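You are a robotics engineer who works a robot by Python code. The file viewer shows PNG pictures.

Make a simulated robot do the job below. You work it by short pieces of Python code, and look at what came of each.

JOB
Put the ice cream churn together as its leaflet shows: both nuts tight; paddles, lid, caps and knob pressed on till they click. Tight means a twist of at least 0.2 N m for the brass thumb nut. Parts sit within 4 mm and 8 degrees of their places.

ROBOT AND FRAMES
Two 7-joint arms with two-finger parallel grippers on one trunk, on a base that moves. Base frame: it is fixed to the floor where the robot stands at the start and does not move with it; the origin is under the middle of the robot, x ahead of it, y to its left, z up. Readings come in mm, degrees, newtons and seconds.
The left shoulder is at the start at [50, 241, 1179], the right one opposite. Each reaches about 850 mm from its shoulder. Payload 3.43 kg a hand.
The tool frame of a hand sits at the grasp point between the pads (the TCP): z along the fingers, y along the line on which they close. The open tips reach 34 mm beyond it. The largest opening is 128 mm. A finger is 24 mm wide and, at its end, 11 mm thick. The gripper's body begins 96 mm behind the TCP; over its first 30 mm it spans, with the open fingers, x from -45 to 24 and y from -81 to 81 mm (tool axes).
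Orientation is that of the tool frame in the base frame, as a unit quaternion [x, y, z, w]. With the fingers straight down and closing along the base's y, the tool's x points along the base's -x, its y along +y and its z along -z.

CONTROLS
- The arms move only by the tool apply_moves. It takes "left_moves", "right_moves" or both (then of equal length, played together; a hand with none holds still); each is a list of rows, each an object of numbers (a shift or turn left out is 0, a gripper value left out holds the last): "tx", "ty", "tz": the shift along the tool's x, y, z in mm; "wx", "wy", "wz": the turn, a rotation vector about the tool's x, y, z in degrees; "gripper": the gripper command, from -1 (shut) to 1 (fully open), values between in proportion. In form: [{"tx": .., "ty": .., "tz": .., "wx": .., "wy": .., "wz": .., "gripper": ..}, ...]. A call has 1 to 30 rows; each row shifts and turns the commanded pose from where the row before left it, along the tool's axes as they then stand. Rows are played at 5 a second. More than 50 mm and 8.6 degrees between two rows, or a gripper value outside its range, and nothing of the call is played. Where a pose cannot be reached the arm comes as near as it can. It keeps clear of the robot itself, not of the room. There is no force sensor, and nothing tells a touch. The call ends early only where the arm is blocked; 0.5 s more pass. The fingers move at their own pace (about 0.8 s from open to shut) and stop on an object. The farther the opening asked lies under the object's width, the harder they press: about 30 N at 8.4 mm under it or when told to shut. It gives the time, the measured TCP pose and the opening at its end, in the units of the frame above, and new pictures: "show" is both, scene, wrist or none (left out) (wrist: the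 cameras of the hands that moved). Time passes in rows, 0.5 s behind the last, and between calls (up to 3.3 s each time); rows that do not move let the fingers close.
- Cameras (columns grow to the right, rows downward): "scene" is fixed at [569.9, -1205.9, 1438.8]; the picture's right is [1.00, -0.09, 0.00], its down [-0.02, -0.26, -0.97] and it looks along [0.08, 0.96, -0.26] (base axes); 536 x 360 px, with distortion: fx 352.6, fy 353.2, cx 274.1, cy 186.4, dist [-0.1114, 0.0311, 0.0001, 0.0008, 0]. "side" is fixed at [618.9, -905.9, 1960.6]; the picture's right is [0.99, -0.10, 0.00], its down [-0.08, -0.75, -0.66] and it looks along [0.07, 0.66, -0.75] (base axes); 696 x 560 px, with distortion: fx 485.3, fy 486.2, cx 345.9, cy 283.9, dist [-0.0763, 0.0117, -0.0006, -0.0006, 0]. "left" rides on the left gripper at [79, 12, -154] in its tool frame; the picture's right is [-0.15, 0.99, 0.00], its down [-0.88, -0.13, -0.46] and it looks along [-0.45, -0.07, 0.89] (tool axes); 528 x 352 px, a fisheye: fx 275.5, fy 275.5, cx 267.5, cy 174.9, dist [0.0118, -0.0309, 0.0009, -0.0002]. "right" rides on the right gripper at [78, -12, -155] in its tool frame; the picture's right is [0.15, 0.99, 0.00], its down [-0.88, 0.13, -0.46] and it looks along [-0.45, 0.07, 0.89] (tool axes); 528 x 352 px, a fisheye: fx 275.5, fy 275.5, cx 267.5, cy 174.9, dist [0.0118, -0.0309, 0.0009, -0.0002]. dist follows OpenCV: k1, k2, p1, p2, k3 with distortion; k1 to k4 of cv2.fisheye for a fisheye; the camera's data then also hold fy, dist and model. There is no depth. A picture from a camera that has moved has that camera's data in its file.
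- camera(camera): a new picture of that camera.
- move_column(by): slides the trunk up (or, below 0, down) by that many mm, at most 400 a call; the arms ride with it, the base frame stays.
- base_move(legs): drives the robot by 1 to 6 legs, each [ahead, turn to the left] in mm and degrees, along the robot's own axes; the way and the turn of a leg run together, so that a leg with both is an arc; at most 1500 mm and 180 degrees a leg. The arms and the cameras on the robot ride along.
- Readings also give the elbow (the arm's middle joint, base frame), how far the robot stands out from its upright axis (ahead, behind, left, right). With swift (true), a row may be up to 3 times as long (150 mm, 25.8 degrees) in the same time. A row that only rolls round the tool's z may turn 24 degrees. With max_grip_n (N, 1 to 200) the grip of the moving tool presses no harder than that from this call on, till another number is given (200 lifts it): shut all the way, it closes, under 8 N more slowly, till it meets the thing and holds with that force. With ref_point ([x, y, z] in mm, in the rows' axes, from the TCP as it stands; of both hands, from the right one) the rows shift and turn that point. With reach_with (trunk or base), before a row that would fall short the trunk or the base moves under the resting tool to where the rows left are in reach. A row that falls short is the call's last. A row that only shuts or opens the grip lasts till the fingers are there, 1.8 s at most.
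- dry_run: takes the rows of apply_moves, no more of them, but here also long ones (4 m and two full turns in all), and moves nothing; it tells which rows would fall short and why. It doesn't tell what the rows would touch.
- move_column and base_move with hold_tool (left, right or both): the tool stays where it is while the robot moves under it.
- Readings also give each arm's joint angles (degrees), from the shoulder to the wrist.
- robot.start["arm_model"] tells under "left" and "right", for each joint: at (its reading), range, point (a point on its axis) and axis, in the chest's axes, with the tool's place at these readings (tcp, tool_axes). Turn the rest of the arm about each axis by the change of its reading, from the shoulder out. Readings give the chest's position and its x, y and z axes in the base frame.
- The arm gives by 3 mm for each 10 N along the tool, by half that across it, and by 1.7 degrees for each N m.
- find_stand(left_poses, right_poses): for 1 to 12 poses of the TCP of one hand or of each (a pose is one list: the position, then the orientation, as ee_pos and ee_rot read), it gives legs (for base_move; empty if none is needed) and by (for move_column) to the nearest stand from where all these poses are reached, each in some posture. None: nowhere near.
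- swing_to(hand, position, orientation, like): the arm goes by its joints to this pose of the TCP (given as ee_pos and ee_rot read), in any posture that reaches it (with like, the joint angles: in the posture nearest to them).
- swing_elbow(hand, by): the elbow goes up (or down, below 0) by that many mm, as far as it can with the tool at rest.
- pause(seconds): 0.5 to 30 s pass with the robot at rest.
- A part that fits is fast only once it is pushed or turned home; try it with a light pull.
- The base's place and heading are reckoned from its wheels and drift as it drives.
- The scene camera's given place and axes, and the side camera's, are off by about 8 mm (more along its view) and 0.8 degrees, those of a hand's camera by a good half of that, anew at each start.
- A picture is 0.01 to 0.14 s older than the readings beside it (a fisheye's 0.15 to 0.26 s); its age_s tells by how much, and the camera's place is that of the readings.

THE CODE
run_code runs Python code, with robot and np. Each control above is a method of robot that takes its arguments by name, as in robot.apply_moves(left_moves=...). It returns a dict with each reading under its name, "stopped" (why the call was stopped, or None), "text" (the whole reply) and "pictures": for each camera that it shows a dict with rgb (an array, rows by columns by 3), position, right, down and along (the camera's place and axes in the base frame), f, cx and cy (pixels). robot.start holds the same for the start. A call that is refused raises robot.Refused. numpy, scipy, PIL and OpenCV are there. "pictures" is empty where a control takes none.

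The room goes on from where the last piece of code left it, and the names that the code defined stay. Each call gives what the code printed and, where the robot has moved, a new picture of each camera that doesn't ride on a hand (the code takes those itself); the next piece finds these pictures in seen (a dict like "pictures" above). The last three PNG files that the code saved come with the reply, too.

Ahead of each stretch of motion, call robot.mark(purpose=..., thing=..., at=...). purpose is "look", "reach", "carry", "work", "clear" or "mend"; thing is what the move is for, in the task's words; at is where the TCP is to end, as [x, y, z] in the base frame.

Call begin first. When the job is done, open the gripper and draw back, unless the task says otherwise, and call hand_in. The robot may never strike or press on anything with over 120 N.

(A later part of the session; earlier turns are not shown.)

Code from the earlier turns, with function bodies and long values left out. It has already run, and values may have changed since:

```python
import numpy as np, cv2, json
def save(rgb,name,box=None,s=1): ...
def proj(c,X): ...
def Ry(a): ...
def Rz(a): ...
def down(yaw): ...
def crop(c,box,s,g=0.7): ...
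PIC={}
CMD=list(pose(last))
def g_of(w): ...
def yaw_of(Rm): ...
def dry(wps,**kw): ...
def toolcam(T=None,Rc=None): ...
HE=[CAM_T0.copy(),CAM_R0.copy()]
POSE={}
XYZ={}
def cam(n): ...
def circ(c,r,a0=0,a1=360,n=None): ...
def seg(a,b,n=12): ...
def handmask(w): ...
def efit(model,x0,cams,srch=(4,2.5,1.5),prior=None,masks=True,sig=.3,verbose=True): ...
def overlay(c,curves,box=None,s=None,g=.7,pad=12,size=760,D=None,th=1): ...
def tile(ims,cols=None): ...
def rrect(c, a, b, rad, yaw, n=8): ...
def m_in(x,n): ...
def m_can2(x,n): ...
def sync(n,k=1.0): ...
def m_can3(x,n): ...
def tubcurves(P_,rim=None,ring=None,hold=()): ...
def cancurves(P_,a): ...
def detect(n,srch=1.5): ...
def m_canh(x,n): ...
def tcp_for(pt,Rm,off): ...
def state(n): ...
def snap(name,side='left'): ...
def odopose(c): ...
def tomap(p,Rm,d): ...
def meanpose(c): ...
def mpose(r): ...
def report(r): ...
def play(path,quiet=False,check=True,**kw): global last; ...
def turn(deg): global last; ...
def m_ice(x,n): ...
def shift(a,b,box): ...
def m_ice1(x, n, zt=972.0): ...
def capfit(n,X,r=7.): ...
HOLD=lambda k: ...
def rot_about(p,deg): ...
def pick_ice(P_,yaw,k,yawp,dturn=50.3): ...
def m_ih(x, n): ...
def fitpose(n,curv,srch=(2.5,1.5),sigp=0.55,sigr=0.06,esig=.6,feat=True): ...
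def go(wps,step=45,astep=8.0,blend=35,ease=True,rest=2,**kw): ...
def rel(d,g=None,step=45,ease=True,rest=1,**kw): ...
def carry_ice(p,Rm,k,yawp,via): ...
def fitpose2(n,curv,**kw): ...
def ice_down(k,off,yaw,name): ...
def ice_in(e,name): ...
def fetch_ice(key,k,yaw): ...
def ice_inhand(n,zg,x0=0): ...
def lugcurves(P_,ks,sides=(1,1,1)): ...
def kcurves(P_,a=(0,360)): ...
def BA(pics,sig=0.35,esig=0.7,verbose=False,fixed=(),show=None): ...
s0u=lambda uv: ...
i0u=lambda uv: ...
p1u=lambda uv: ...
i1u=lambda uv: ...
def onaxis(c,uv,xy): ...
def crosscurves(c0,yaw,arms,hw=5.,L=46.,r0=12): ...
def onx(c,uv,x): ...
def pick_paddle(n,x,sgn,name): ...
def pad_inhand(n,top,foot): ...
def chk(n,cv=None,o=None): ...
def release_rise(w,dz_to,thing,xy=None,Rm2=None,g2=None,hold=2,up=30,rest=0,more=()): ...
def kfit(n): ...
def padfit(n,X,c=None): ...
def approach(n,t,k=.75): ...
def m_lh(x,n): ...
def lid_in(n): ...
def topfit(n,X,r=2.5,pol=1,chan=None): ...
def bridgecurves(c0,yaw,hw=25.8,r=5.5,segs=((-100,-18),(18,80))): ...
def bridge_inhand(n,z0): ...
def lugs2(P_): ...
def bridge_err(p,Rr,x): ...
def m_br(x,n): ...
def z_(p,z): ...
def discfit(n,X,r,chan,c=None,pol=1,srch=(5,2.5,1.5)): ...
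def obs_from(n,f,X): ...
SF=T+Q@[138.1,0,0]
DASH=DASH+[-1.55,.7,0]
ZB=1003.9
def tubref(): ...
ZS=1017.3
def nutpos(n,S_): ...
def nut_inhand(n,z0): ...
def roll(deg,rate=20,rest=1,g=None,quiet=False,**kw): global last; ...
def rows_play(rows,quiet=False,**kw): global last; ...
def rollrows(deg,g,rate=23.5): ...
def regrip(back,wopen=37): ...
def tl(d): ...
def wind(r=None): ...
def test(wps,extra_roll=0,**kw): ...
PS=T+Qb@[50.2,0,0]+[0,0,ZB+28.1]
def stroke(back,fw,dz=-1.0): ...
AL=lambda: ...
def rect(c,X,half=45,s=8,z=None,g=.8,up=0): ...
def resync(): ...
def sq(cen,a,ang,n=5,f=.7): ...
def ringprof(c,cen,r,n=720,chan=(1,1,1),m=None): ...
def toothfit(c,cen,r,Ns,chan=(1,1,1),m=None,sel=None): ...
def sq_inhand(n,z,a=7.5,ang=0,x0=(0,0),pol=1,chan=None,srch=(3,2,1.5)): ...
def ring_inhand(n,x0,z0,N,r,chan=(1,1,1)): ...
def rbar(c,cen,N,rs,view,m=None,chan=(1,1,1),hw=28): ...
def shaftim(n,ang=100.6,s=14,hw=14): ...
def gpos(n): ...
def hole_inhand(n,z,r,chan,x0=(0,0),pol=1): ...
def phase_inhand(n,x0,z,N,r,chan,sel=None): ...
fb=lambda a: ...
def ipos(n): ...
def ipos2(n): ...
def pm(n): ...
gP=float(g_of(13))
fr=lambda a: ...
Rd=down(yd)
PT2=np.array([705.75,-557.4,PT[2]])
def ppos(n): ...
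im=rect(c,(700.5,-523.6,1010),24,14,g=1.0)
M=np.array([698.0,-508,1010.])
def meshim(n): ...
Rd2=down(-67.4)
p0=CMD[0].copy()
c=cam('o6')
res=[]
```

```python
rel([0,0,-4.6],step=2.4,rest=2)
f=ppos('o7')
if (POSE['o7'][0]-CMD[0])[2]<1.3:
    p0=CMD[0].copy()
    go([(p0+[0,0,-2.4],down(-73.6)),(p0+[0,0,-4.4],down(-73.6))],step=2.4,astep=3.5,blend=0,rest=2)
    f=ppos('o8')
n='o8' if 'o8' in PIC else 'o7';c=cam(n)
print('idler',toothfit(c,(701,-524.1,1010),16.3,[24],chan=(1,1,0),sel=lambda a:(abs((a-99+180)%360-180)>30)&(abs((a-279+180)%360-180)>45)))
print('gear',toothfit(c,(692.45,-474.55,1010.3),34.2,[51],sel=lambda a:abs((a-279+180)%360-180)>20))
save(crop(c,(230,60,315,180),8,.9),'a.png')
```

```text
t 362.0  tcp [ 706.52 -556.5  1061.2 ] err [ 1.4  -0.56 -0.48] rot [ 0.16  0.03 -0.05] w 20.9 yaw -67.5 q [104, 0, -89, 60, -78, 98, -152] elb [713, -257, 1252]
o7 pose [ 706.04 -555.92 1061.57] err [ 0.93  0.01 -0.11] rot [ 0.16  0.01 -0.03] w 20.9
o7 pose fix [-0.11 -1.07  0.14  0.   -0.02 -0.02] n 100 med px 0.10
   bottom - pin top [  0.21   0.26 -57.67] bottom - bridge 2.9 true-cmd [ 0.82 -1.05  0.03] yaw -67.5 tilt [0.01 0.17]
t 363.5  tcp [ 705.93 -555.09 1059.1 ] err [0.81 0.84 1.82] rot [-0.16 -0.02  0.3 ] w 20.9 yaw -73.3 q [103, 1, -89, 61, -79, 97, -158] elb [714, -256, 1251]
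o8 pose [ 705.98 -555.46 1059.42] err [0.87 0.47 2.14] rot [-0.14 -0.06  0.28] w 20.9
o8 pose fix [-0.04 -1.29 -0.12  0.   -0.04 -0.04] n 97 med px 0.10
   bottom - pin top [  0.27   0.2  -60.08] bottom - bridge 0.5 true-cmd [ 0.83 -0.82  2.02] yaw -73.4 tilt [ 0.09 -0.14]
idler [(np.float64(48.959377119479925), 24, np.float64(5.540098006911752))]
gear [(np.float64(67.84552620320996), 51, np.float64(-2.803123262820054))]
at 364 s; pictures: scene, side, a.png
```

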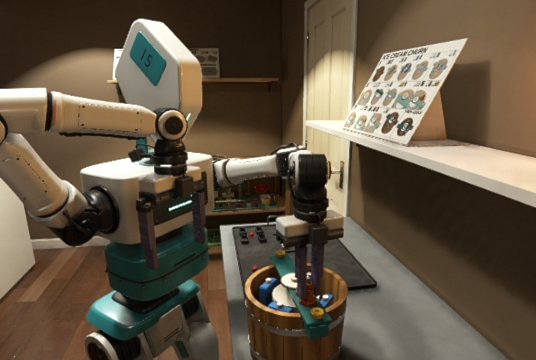

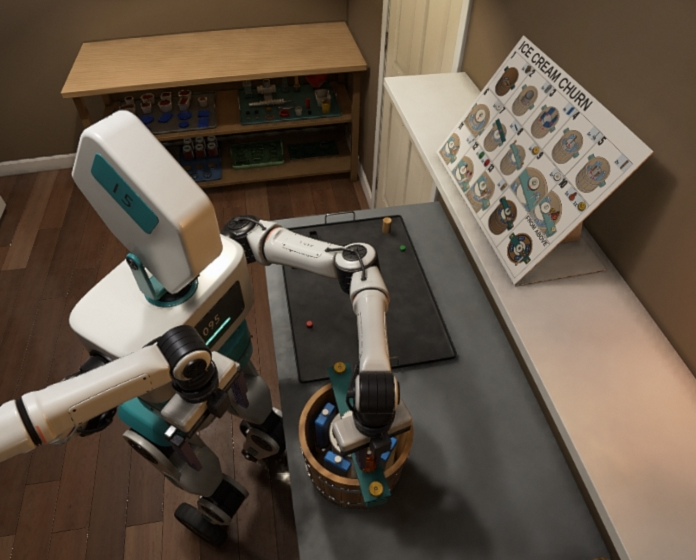

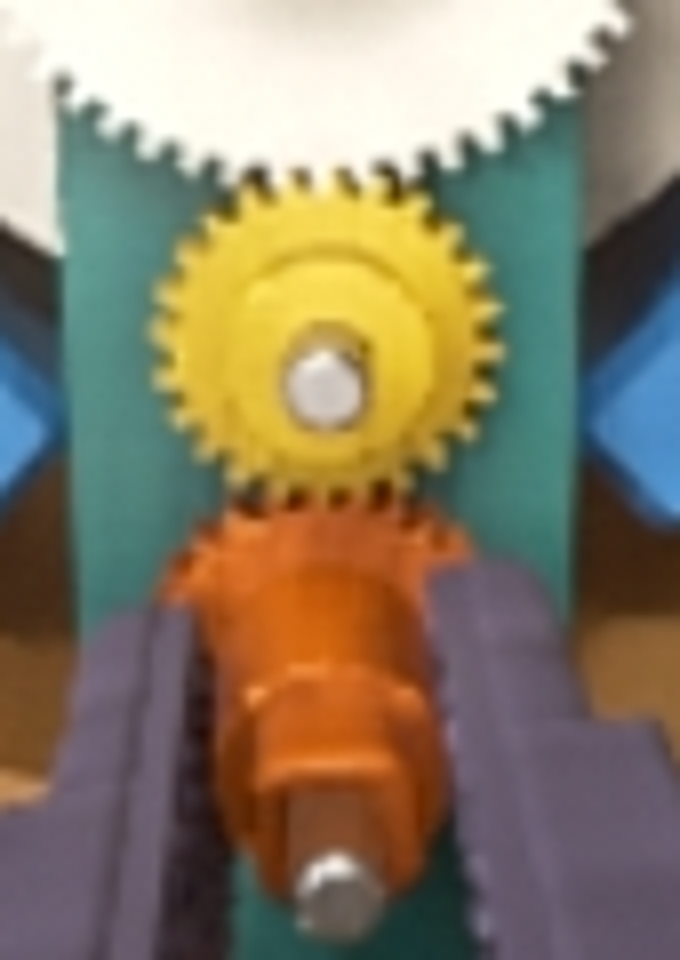

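```python
K=np.array([733,140,830.])
ims=[]
for n in PIC:
    try: c=cam(n)
    except: continue
    Kh=np.array([738,103,830.]);u=proj(c,Kh);d=np.linalg.norm(Kh-c['position'])
    if 4<u[0]<524 and 6<u[1]<345 and (Kh-c['position'])@c['along']>0 and d<420 and handmask(PIC[n]['w'])[int(u[1]),int(u[0])]==0:
        ims.append((round(d),n,np.round(c['position']).tolist()))
ims.sort();print(ims)
sel=['g1','g2','n0','n1']
save(tile([rect(cam(n),[733,145,830],70,6,g=1.1)[:,230:610] for n in sel]),'a.png')
save(tile([crop(PIC['g2'],(105,45,195,190),6,1.0),crop(PIC['n0'],(60,40,215,110),6,1.0)]),'b.png')
save(crop(seen['scene'],(270,228,300,258),20,.9),'c.png')
```

```text
[(211, 'n1', [777.0, 37.0, 1026.0]), (221, 'g2', [674.0, 39.0, 1032.0]), (222, 'g3', [674.0, 39.0, 1033.0]), (231, 'n0', [774.0, 42.0, 1050.0]), (242, 'b2', [702.0, -37.0, 1024.0]), (243, 'b1', [703.0, -38.0, 1025.0]), (243, 'g0', [681.0, 42.0, 1058.0]), (243, 'g1', [681.0, 42.0, 1058.0]), (262, 'l1', [880.0, 25.0, 1035.0]), (267, 'b0', [702.0, -35.0, 1056.0]), (275, 'b3', [704.0, -40.0, 1062.0]), (299, 'l0', [877.0, 25.0, 1083.0]), (397, 'ig1', [568.0, 283.0, 1141.0]), (397, 'ih1', [567.0, 279.0, 1143.0])]
at 364 s; pictures: a.png, b.png, c.png
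```

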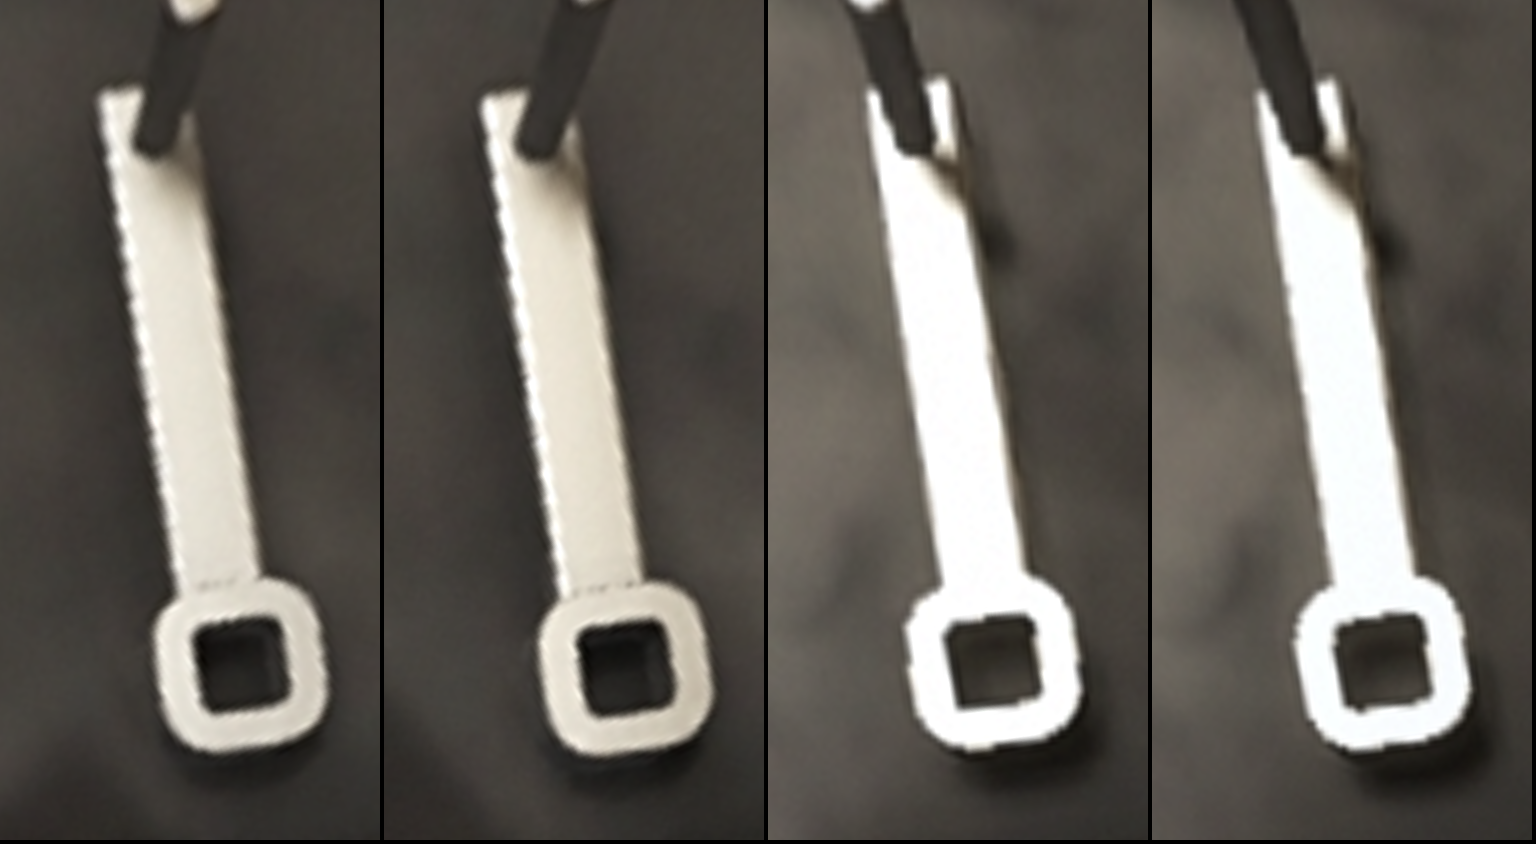

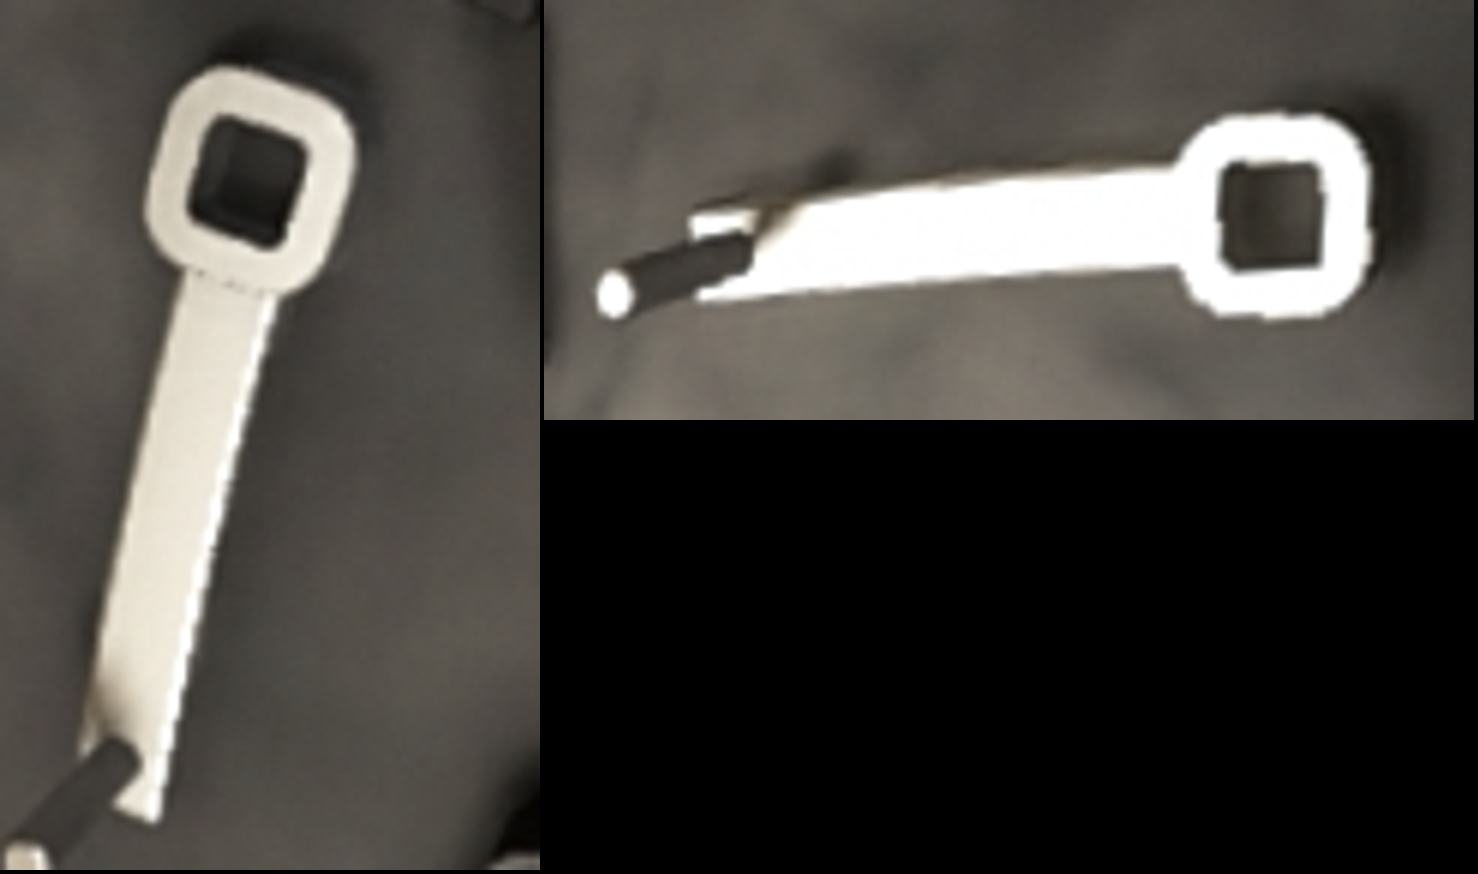

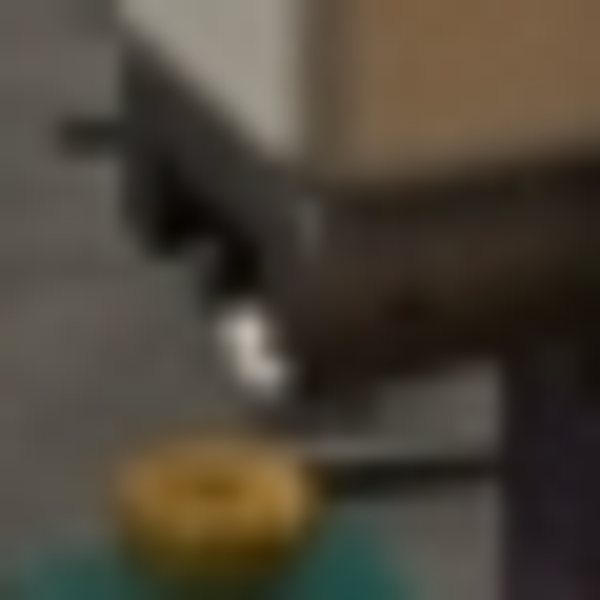

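```python
vs={n:cam(n) for n in('g1','g2','n0','n1','b1','l0','l1')}
def crankm(x,n_=None):
    cx,cy,ang,zh,a,b,za,wa=x;Qk=Rz(ang);c0=np.array([cx,cy,0])
    out=[(S,dict(pol=-1)) for S in sq((cx,cy,zh),a,ang,n=6,f=.65)]
    out+=[(S,dict(pol=1)) for k,S in enumerate(sq((cx,cy,zh),b,ang,n=5,f=.35)) if k!=0]
    out+=[(seg(c0+Qk@[75,wa/2,za],c0+Qk@[20,wa/2,za],12),dict(pol=1)),(seg(c0+Qk@[20,-wa/2,za],c0+Qk@[75,-wa/2,za],12),dict(pol=1))]
    return out
xk=efit(crankm,[740.3,103,99,835,15.3,28,835,14.3],vs,srch=(4,2.5,1.5))
save(tile([overlay(vs[n],[S for S,o in crankm(xk)],pad=14,size=560,g=1.1,D=efit.D[n]) for n in('g2','n1','b1','l0')],2),'a.png')
def pinfit(X,r,ns,pol=1,chan=None):
    x=efit(lambda x,n_:[(circ(x[:3],x[3],n=20),dict(pol=pol,chan=chan))],[X[0],X[1],X[2],r],{n:cam(n) for n in ns},srch=(3,2,1.5));return x
xp=pinfit(XYZ['crankpin'],3,('g1','g2','n0','n1','o0'));print(Rz(xk[2]).T@(xp[:3]-[xk[0],xk[1],0]))
```

```text
fit [740.26 103.29  99.09 833.68  14.82  27.24 828.95  14.26] +- [0.04 0.05 0.08 0.08 0.07 0.09 0.16 0.09] n 399 med px 0.31
fit [726.41 192.25 861.33   3.15] +- [0.07 0.11 0.14 0.05] n 100 med px 0.39
[ 90.03  -0.39 861.33]
at 364 s; pictures: a.png
```

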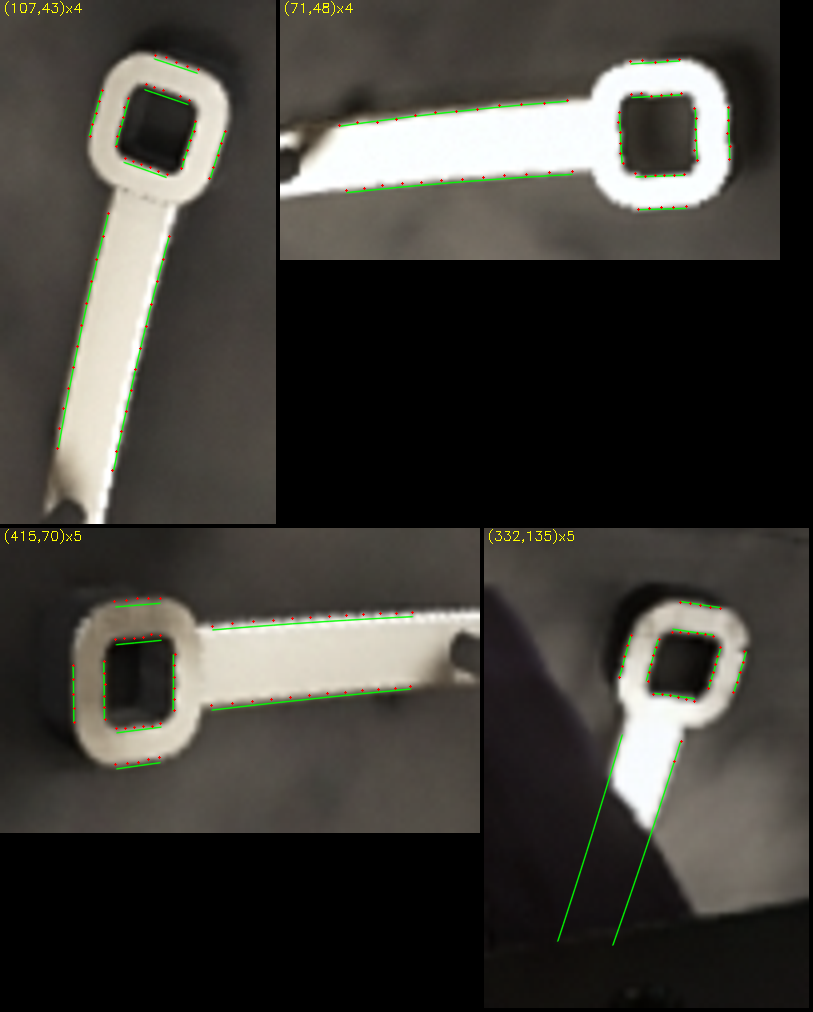

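```python
KH=np.array([xk[0],xk[1],833.7]);Rk=down(99.1);hov=z_(KH,895)
p0=CMD[0].copy()
wps=[(p0+[0,0,52],CMD[1],g_of(34)),(np.array([728,-440,1112.]),down(-45),None),(np.array([765,-230,1060.]),down(5),None),(np.array([765,-20,960.]),down(60),g_of(42)),(hov+[3,-22,12],down(96),None),(hov,Rk,None)]
if dry(wps,blend=22):
    robot.mark(purpose='clear',thing='orange pinion',at=[float(v) for v in p0+[0,0,52]])
    rows_play([dict(tz=-1.5,gripper=gP),dict(gripper=float(g_of(34)))],quiet=True)
    robot.mark(purpose='reach',thing='crank',at=[float(v) for v in z_(KH,862.5)])
    go(wps,blend=22)
    c=state('k0')
    x=efit(lambda x,n_:crankm([x[0],x[1],x[2],833.7,x[3],x[4],829,14.3]),[KH[0],KH[1],99.1,14.8,27.2],{'k0':cam('k0')},srch=(4,2.5,1.5))
    save(crop(c,(0,0,528,352),2,.8),'a.png');save(overlay(cam('k0'),[S for S,o in crankm([x[0],x[1],x[2],833.7,x[3],x[4],829,14.3])],pad=20,size=700,g=1.,D=efit.D['k0']),'b.png')
```

```text
25 rows: every row is in reach
t 370.2  tcp [739.22 104.54 895.7 ] err [-1.04  1.25  0.7 ] rot [0.16 0.01 0.01] w 41.7 yaw 99.1 q [104, 131, -106, 124, -101, 92, -52] elb [464, 236, 1132]
k0 pose [739.61 104.47 895.49] err [-0.65  1.18  0.49] rot [ 0.18  0.05 -0.02] w 41.7
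fit [739.75 102.38  98.9   14.53  27.48] +- [0.07 0.09 0.11 0.16 0.19] n 63 med px 0.20
at 370 s; pictures: scene, side, a.png, b.png
```

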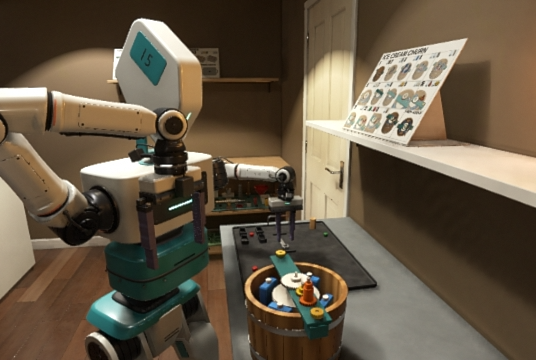

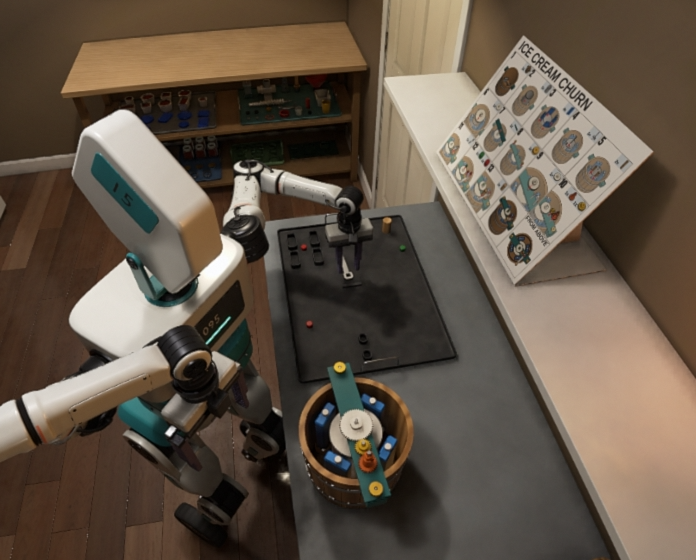

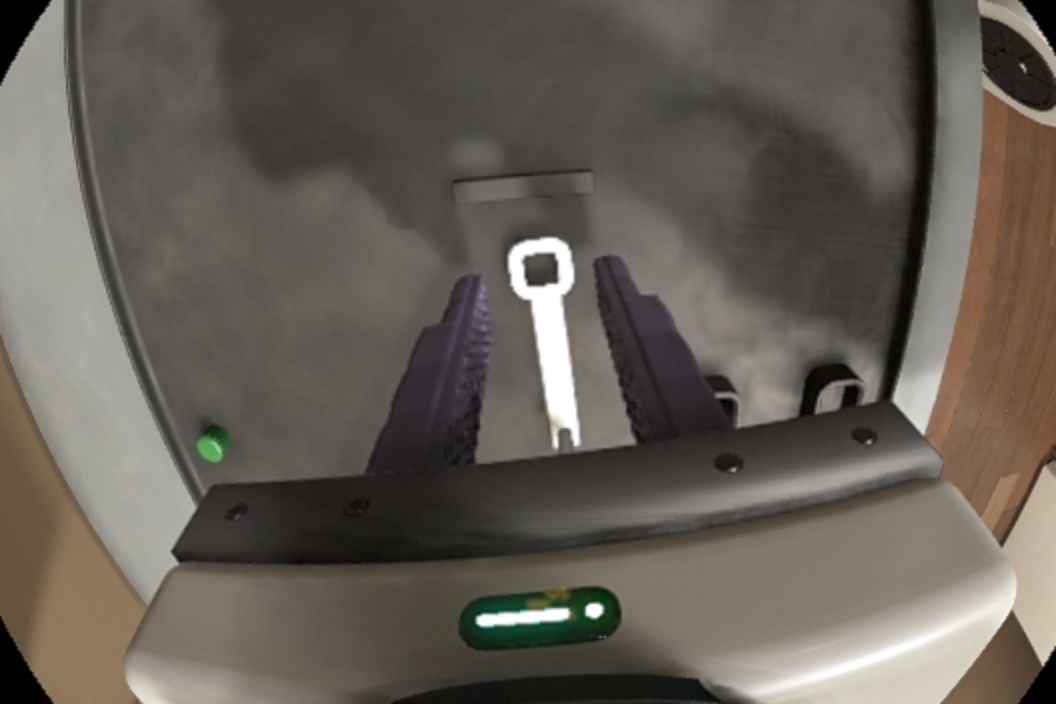

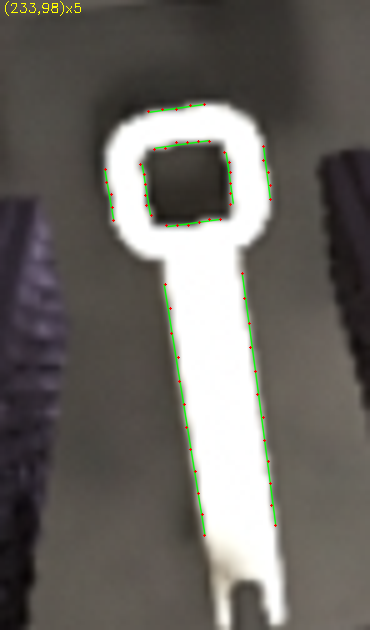

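```python
KH=np.array([x[0],x[1],833.7]);Rk=down(98.95)
t=approach('k0',z_(KH,863.0),k=.75)
go([(t+[0,0,7],Rk,g_of(38)),(t,Rk)],step=12,blend=0)
c=state('k1');p,Rr=meanpose(c);e=Rr.T@(KH-p);print('expected',e)
def crank_inhand(n,z,x0,arm=True):
    tc=toolcam(*HE);tc['rgb']=PIC[n]['rgb']
    def m(x,n_):
        o=crankm([x[0],x[1],x[2],z,x[3],27.4,z+4.7,x[4]]);o=o[:4]+(o[-2:] if arm else [])
        return [(S,dict(pol=-d['pol'])) for S,d in o]
    x=efit(m,[x0[0],x0[1],180,14.7,14.3],{n:tc},srch=(3,2,1.5),masks=False,prior=[10,10,10,1,1])
    return x,overlay(tc,[S for S,o in m(x,0)],pad=22,size=640,g=1.,D=efit.D[n])
h,im=crank_inhand('k1',e[2],e[:2]);save(im,'a.png')
if abs(h[1])<2.5 and abs(h[0])<3:
    gK=float(g_of(18))
    dz=np.clip(p[2]-862.6,-1,1.5) if p[2]-CMD[0][2]<2 else 0
    rows_play([dict(tx=float(h[0]*.5),ty=float((h[1]+.15)*.7),tz=float(dz),gripper=float(g_of(32))),dict(gripper=gK)])
    c=state('k2');zt=meanpose(c)[0][2]-833.7
    h,im2=crank_inhand('k2',zt,(0,0));print(h,zt);save(tile([im,im2]),'a.png')
```

```text
t 371.7  tcp [741.31 101.73 863.9 ] err [1.07 0.23 1.27] rot [0.16 0.01 0.16] w 37.6 yaw 99.1 q [104, 130, -112, 123, -104, 86, -51] elb [469, 235, 1126]
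k1 pose [741.95 101.68 863.89] err [1.71 0.18 1.26] rot [0.12 0.05 0.13] w 37.6
expected [-0.97  2.04 30.2 ]
fit [ -0.28   1.15 180.03  14.63  14.1 ] +- [0.1  0.08 0.11 0.14 0.13] n 53 med px 0.11
t 372.6  tcp [741.11 103.33 862.4 ] err [1.8  1.84 1.06] rot [ 0.32  0.02 -0.  ] w 26.9 yaw 98.9 q [104, 130, -112, 123, -104, 86, -51] elb [467, 235, 1125]
k2 pose [740.98 102.54 862.35] err [1.66 1.04 1.01] rot [0.25 0.1  0.04] w 26.9
fit [  0.1   -0.02 180.11  14.85  14.11] +- [0.1  0.08 0.11 0.13 0.12] n 53 med px 0.11
[  0.1   -0.02 180.11  14.85  14.11] 28.64986814965073
at 373 s; pictures: scene, side, a.png
```

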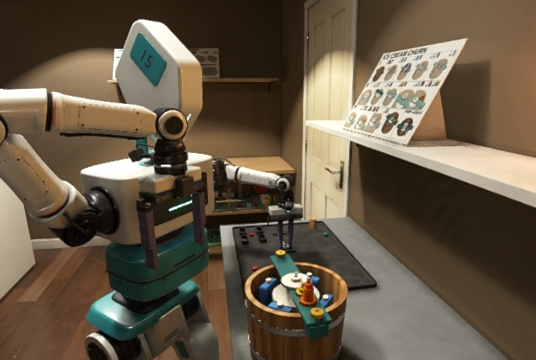

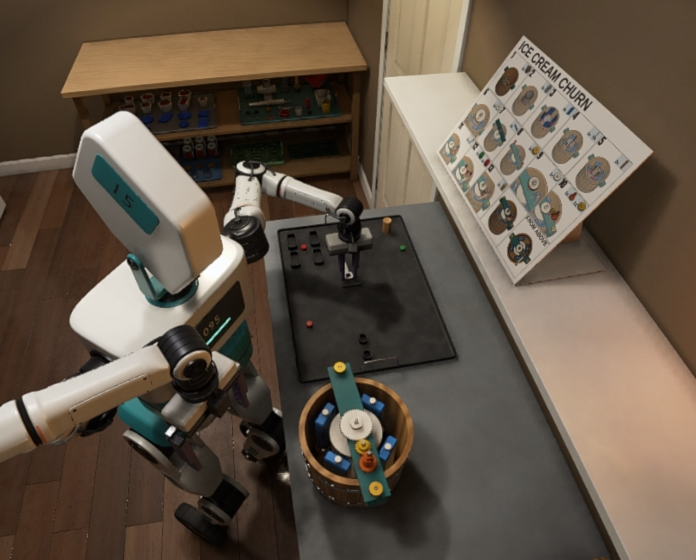

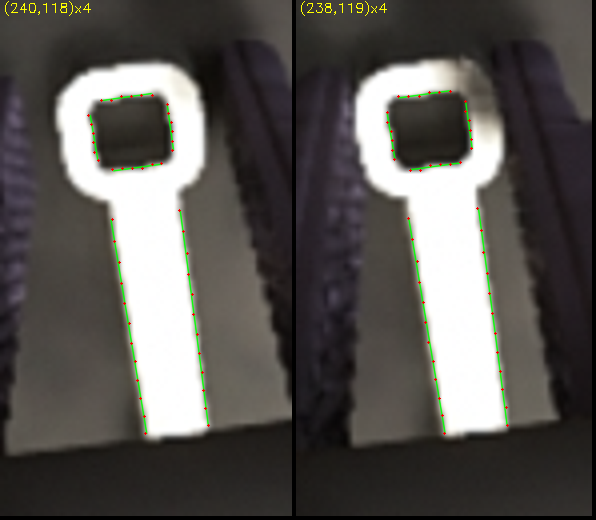

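```python
offK=np.array([.1,0,zt]);Rd=down(188.9)
robot.mark(purpose='carry',thing='crank',at=[float(v) for v in tcp_for(z_(PT2,ZB+35+11.4),Rd,offK)])
p0=CMD[0].copy();tk=z_(PT2,1113)+Rz(188.9)@[24,0,0]
wps=[(p0+[0,0,38],CMD[1]),(np.array([762,-30,965.]),down(112)),(np.array([752,-240,1078.]),down(145)),(np.array([700,-440,1117.]),down(177)),(tk,Rd)]
go(wps,blend=22,rest=2)
c=state('k3');p,Rr=fitpose2('k3',tubref());print('true-cmd',p-CMD[0],yaw_of(Rr))
h,im=crank_inhand('k3',zt,(0,0));print(h)
c=cam('k3')
save(overlay(c,[X for X,o in tubref()]+[circ(DASH,2.7),circ(PS,3.3),circ(PT2,3.3)]+sq(z_(PT2,ZB+48),14.4,98.9,f=1),box=(130,20,410,260),s=4),'a.png')
save(tile([im,rect(c,z_(PT2,ZB+48),20,14,g=.8,up=8.9)]),'b.png')
```

```text
t 377.1  tcp [ 681.09 -561.87 1113.2 ] err [-0.95 -0.75  0.2 ] rot [0.11 0.01 0.21] w 26.9 yaw -170.9 q [115, -4, -97, 56, -64, 97, 103] elb [687, -263, 1304]
k3 pose [ 681.86 -561.84 1113.19] err [-0.18 -0.73  0.19] rot [ 0.06 -0.04  0.12] w 26.9
k3 pose fix [ 0.06 -0.05  0.03 -0.04 -0.07 -0.26] n 211 med px 0.18
true-cmd [-0.12 -0.79  0.21] -171.24222527568597
fit [  0.34  -0.15 180.64  14.89  13.85] +- [0.1  0.08 0.11 0.13 0.12] n 53 med px 0.10
[  0.34  -0.15 180.64  14.89  13.85]
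at 377 s; pictures: scene, side, a.png, b.png
```

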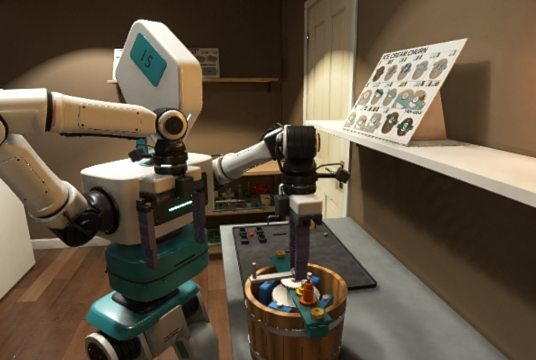

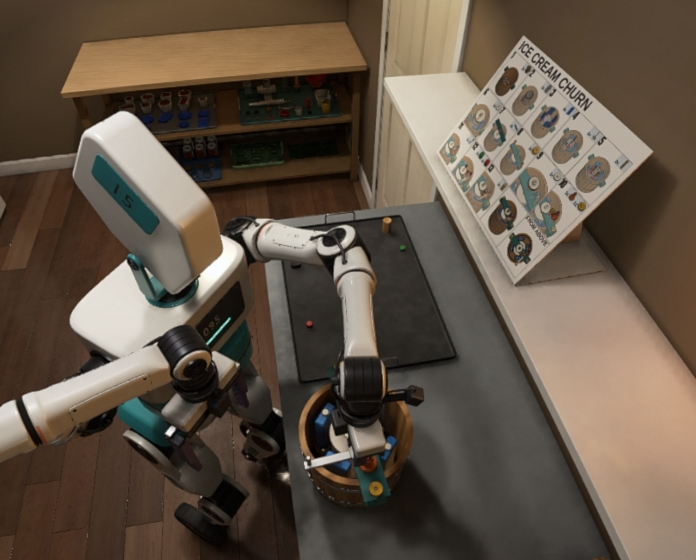

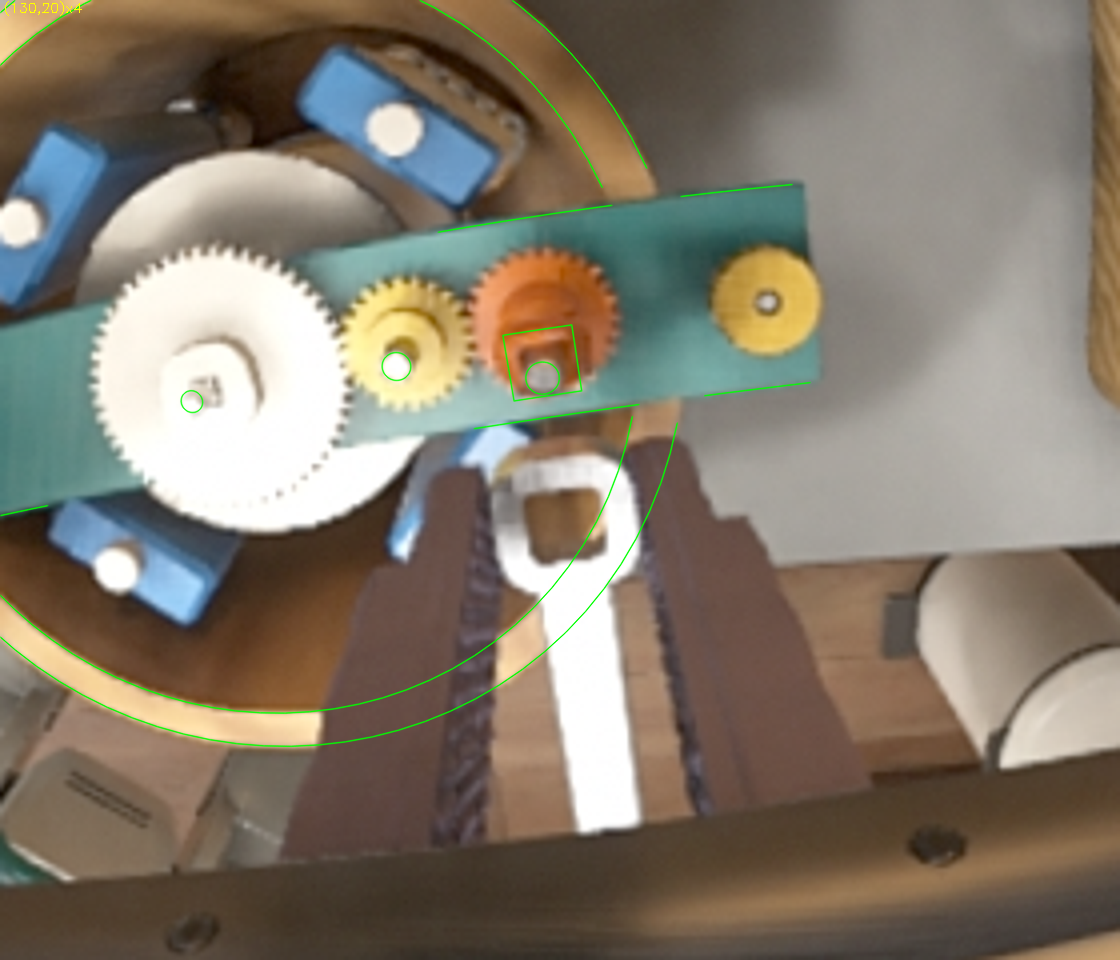

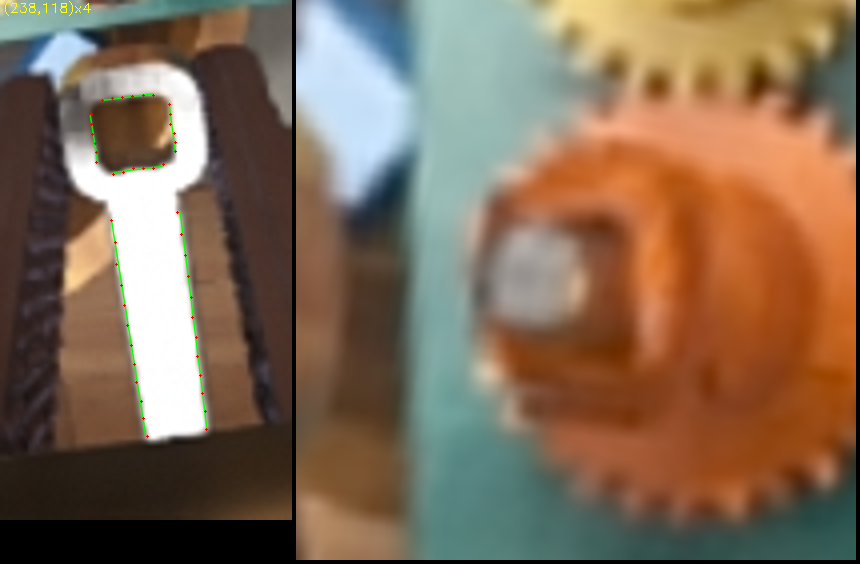

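```python
res=[]
for dx in np.arange(-1.5,1.6,.25):
  for dy in np.arange(-1.5,1.6,.25):
    o=toothfit(c,(705.75+dx,-557.4+dy,1010.3),17.8,[27],chan=(1,.3,0),sel=lambda a:(abs((a-99+180)%360-180)>35)&(abs((a-189+180)%360-180)>50))[0];res.append((round(o[0],1),round(o[2]%13.333,2),dx,dy))
print(sorted(res)[::-1][:3],'was',102.3%13.333)
print('tall pin',topfit('k3',PT2,3.3,pol=1,chan=(-.5,.5,1)),PT2);print('short pin',topfit('k3',PS,3.3,chan=(0,0,1)),PS)
p,Rr=POSE['k3']
def kline(p,Rr,droop=0):
    Rl=Ry(droop);o=offK+[0,0,5.7]
    f=lambda v:p+Rr@(o+Rl@np.array(v,float))
    return [np.array([f([-15,s*7.1,-1]),f([-98,s*7.1,-1])]) for s in(1,-1)]+[np.array([f([-90,0,-1]),f([-90,0,-33])])]
ims=[]
for nm,box in(('scene',(242,252,312,292)),('side',(295,440,365,480))):
    cc=seen[nm];ims.append(tile([crop(cc,box,10,.8),overlay(cc,kline(p,Rr)+[np.array([PT2]),np.array([z_(SF,ZS)])],box=box,s=10,g=.8)]))
save(tile(ims,1),'a.png')
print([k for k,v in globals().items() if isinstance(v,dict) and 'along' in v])
```

```text
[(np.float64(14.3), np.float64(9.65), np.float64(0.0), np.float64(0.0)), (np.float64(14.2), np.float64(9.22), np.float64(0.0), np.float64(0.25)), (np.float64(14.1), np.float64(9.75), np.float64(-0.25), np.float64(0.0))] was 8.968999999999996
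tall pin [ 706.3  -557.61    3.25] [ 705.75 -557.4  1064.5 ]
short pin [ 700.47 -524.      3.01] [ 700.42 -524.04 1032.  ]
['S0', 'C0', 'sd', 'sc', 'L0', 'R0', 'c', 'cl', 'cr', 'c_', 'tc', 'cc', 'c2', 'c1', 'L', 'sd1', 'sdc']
at 377 s; pictures: a.png
```

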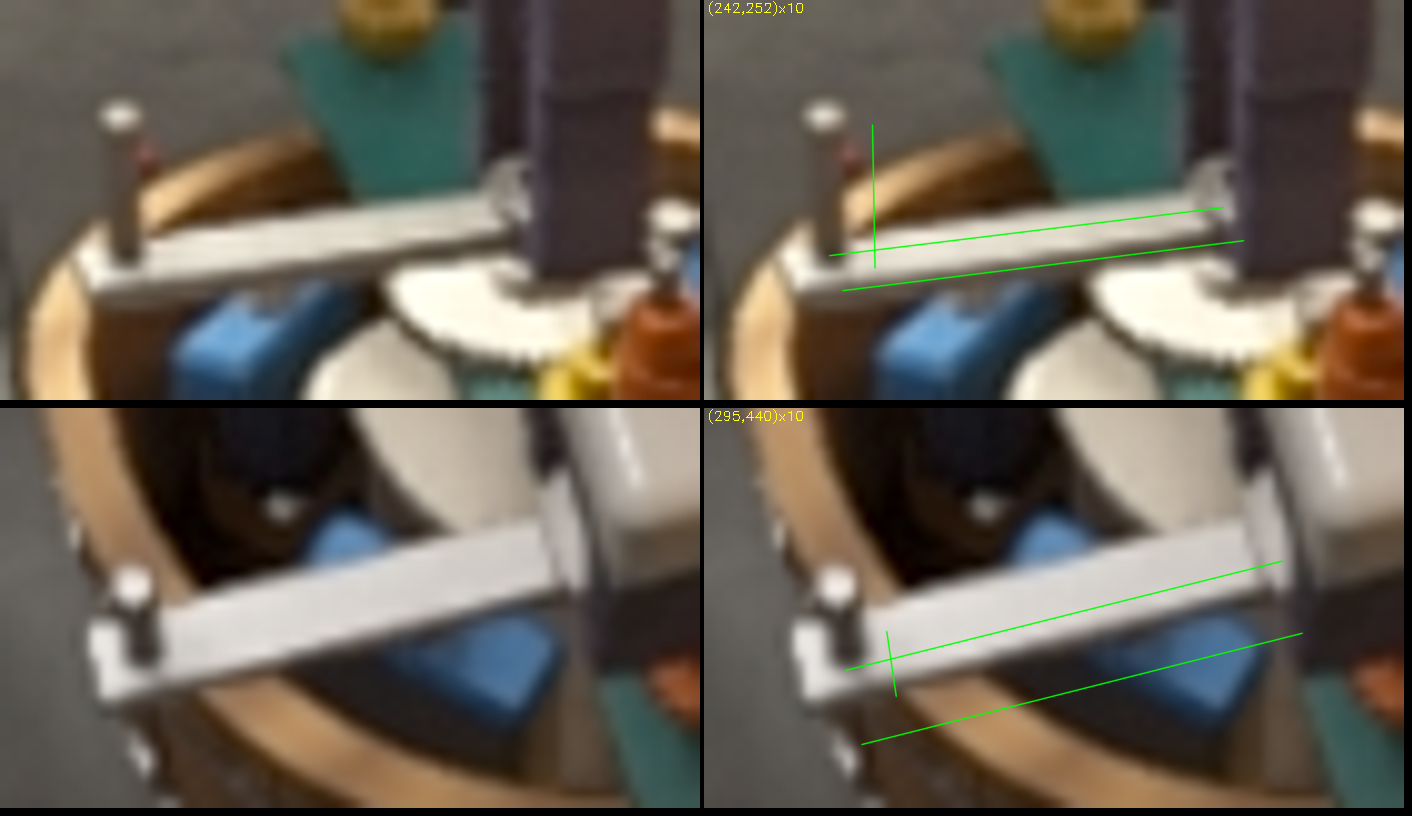

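```python
PT2=np.array([706.05,-557.5,1064.5]);offK=np.array([.3,-.15,zt]);Rd=down(189.9)
t=tcp_for(z_(PT2,ZB+48+2.5+11.4),Rd,offK)-.6*(p-CMD[0])
go([(z_(t,1111),Rd),(t,Rd)],step=11,blend=3,rest=2)
def kpos(n):
    c=state(n);p,Rr=fitpose2(n,tubref());f=p+Rr@offK-z_(PT2,ZB+48);print('   head centre - pinion top',f,'bottom - square top %.1f'%(f[2]-11.4),'true-cmd',p-CMD[0],'yaw %.1f'%yaw_of(Rr));return f
f=kpos('k4');c=cam('k4')
print('tall pin',topfit('k4',PT2,3.3,pol=1,chan=(-.5,.5,1)),PT2)
h,im=crank_inhand('k4',zt,(0,0));print(h)
tc=toolcam(*HE);tc['rgb']=PIC['k4']['rgb']
save(tile([crop(c,(246,126,296,176),11,.9),rect(tc,offK,17,16,g=.9)]),'a.png')
```

```text
t 378.8  tcp [ 705.52 -556.69 1093.3 ] err [-0.34  0.54 -1.02] rot [ 0.11  0.01 -0.1 ] w 26.9 yaw -170.2 q [113, -2, -99, 56, -66, 95, 102] elb [696, -257, 1293]
k4 pose [ 706.3  -557.08 1092.89] err [ 0.44  0.15 -1.43] rot [ 0.1  -0.07 -0.1 ] w 26.9
k4 pose fix [ 0.11 -0.77  0.5  -0.   -0.09 -0.03] n 203 med px 0.17
   head centre - pinion top [ 0.7  -0.1  12.85] bottom - square top 1.4 true-cmd [ 0.55 -0.62 -0.93] yaw -170.2
tall pin [ 705.85 -557.67    3.21] [ 706.05 -557.5  1064.5 ]
fit [  0.26  -0.24 180.53  14.91  13.72] +- [0.1  0.09 0.12 0.14 0.15] n 52 med px 0.18
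[  0.26  -0.24 180.53  14.91  13.72]
at 379 s; pictures: scene, side, a.png
```

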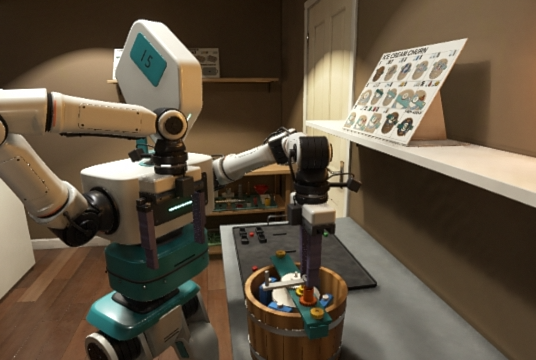

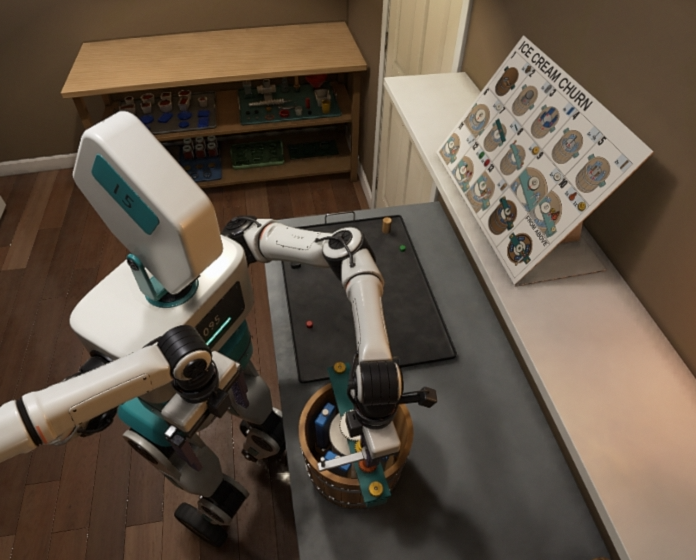

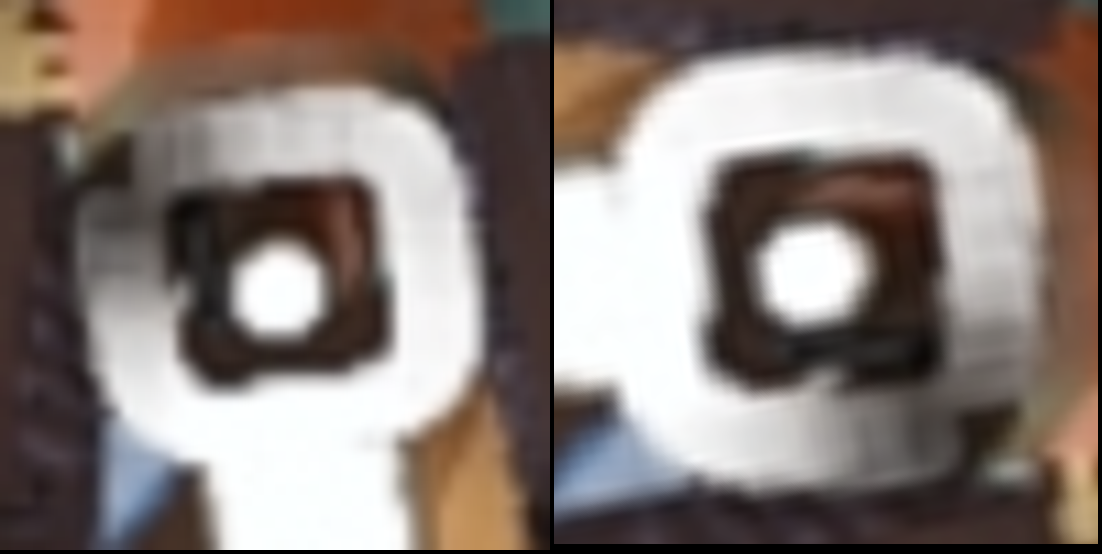

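```python
p0=CMD[0].copy()
go([(p0+[-.7,-.05,-.4],Rd),(p0+[-.7,-.05,-6.2],Rd)],step=2,blend=0,rest=2)
f=kpos('k5')
if (POSE['k5'][0]-CMD[0])[2]<.6:
    rel([0,0,-8.2],step=3,rest=2)
    f=kpos('k6')
n='k6' if 'k6' in PIC else 'k5';h,im=crank_inhand(n,zt,(0,0));print(h)
save(crop(PIC[n],(236,110,306,190),10,.9),'a.png')
```

```text
t 380.3  tcp [ 706.13 -554.89 1086.7 ] err [ 0.97  2.38 -1.42] rot [ 0.11  0.01 -0.21] w 26.9 yaw -170.3 q [112, -1, -99, 57, -66, 94, 102] elb [698, -257, 1292]
k5 pose [ 705.56 -556.07 1087.13] err [ 0.4   1.2  -0.99] rot [ 0.09 -0.03 -0.15] w 26.9
k5 pose fix [-0.72 -1.07  0.25 -0.02 -0.12 -0.06] n 203 med px 0.18
   head centre - pinion top [-0.86  0.59  6.83] bottom - square top -4.6 true-cmd [-0.31  0.14 -0.75] yaw -170.3
t 381.8  tcp [ 705.82 -556.19 1080.9 ] err [0.67 1.09 0.98] rot [ 0.   0.  -0.1] w 26.9 yaw -170.2 q [112, -1, -99, 58, -67, 94, 102] elb [699, -253, 1289]
k6 pose [ 705.6  -555.98 1080.99] err [0.45 1.3  1.06] rot [-0.05 -0.02 -0.11] w 26.9
k6 pose fix [-0.76 -1.64  0.81 -0.04 -0.1  -0.05] n 203 med px 0.18
   head centre - pinion top [-0.88  0.03  1.25] bottom - square top -10.2 true-cmd [-0.31 -0.35  1.88] yaw -170.3
fit [  0.1   -0.18 180.58  15.21  13.71] +- [0.1  0.08 0.11 0.13 0.15] n 53 med px 0.19
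[  0.1   -0.18 180.58  15.21  13.71]
at 382 s; pictures: scene, side, a.png
```

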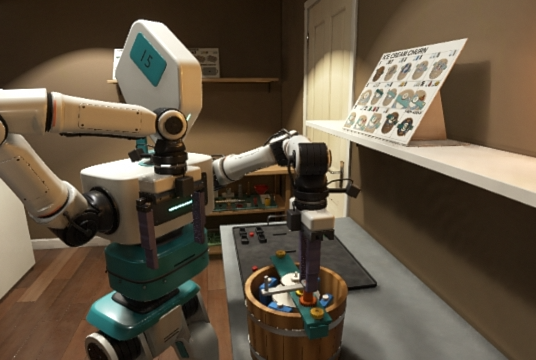

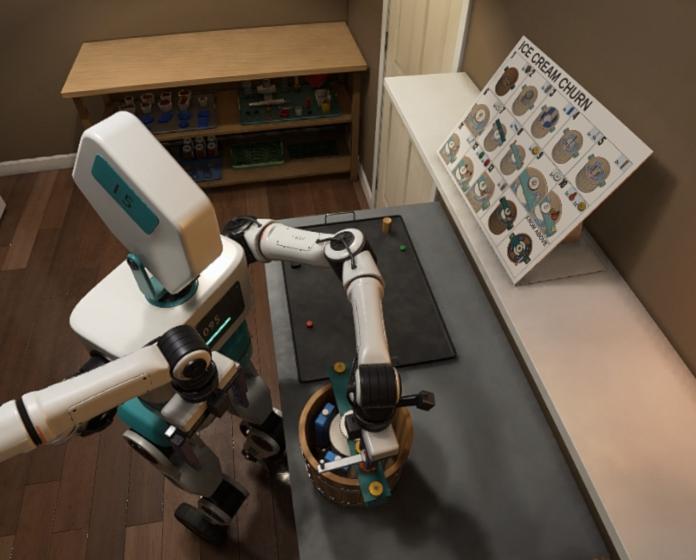

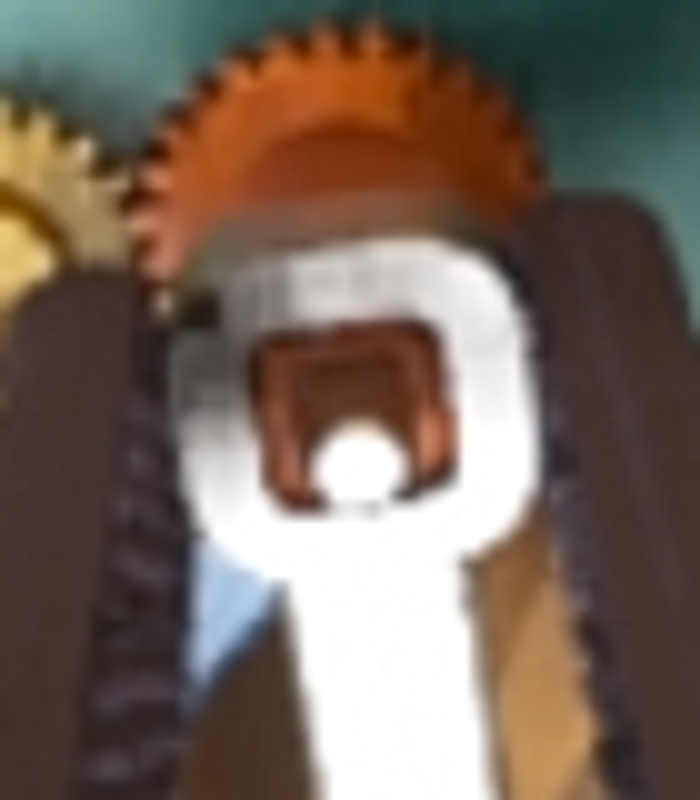

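```python
rel([.7,0,-2.0],step=2,rest=2)
f=kpos('k7')
save(tile([crop(PIC[n],(246,126,296,176),10,.9) for n in('k6','k7')]),'a.png')
save(crop(seen['scene'],(255,265,335,325),10,.8),'b.png')
```

```text
t 382.9  tcp [ 705.72 -556.09 1080.8 ] err [-0.13  1.19  2.88] rot [-0.11 -0.01  0.02] w 26.9 yaw -170.1 q [112, -1, -99, 58, -67, 94, 102] elb [701, -255, 1290]
k7 pose [ 705.52 -556.04 1081.04] err [-0.33  1.23  3.11] rot [-0.14 -0.04 -0.04] w 26.9
k7 pose fix [-0.69 -1.46  0.8  -0.05 -0.1  -0.08] n 202 med px 0.16
   head centre - pinion top [-0.88  0.1   1.28] bottom - square top -10.1 true-cmd [-1.02 -0.23  3.91] yaw -170.2
at 383 s; pictures: scene, side, a.png, b.png
```

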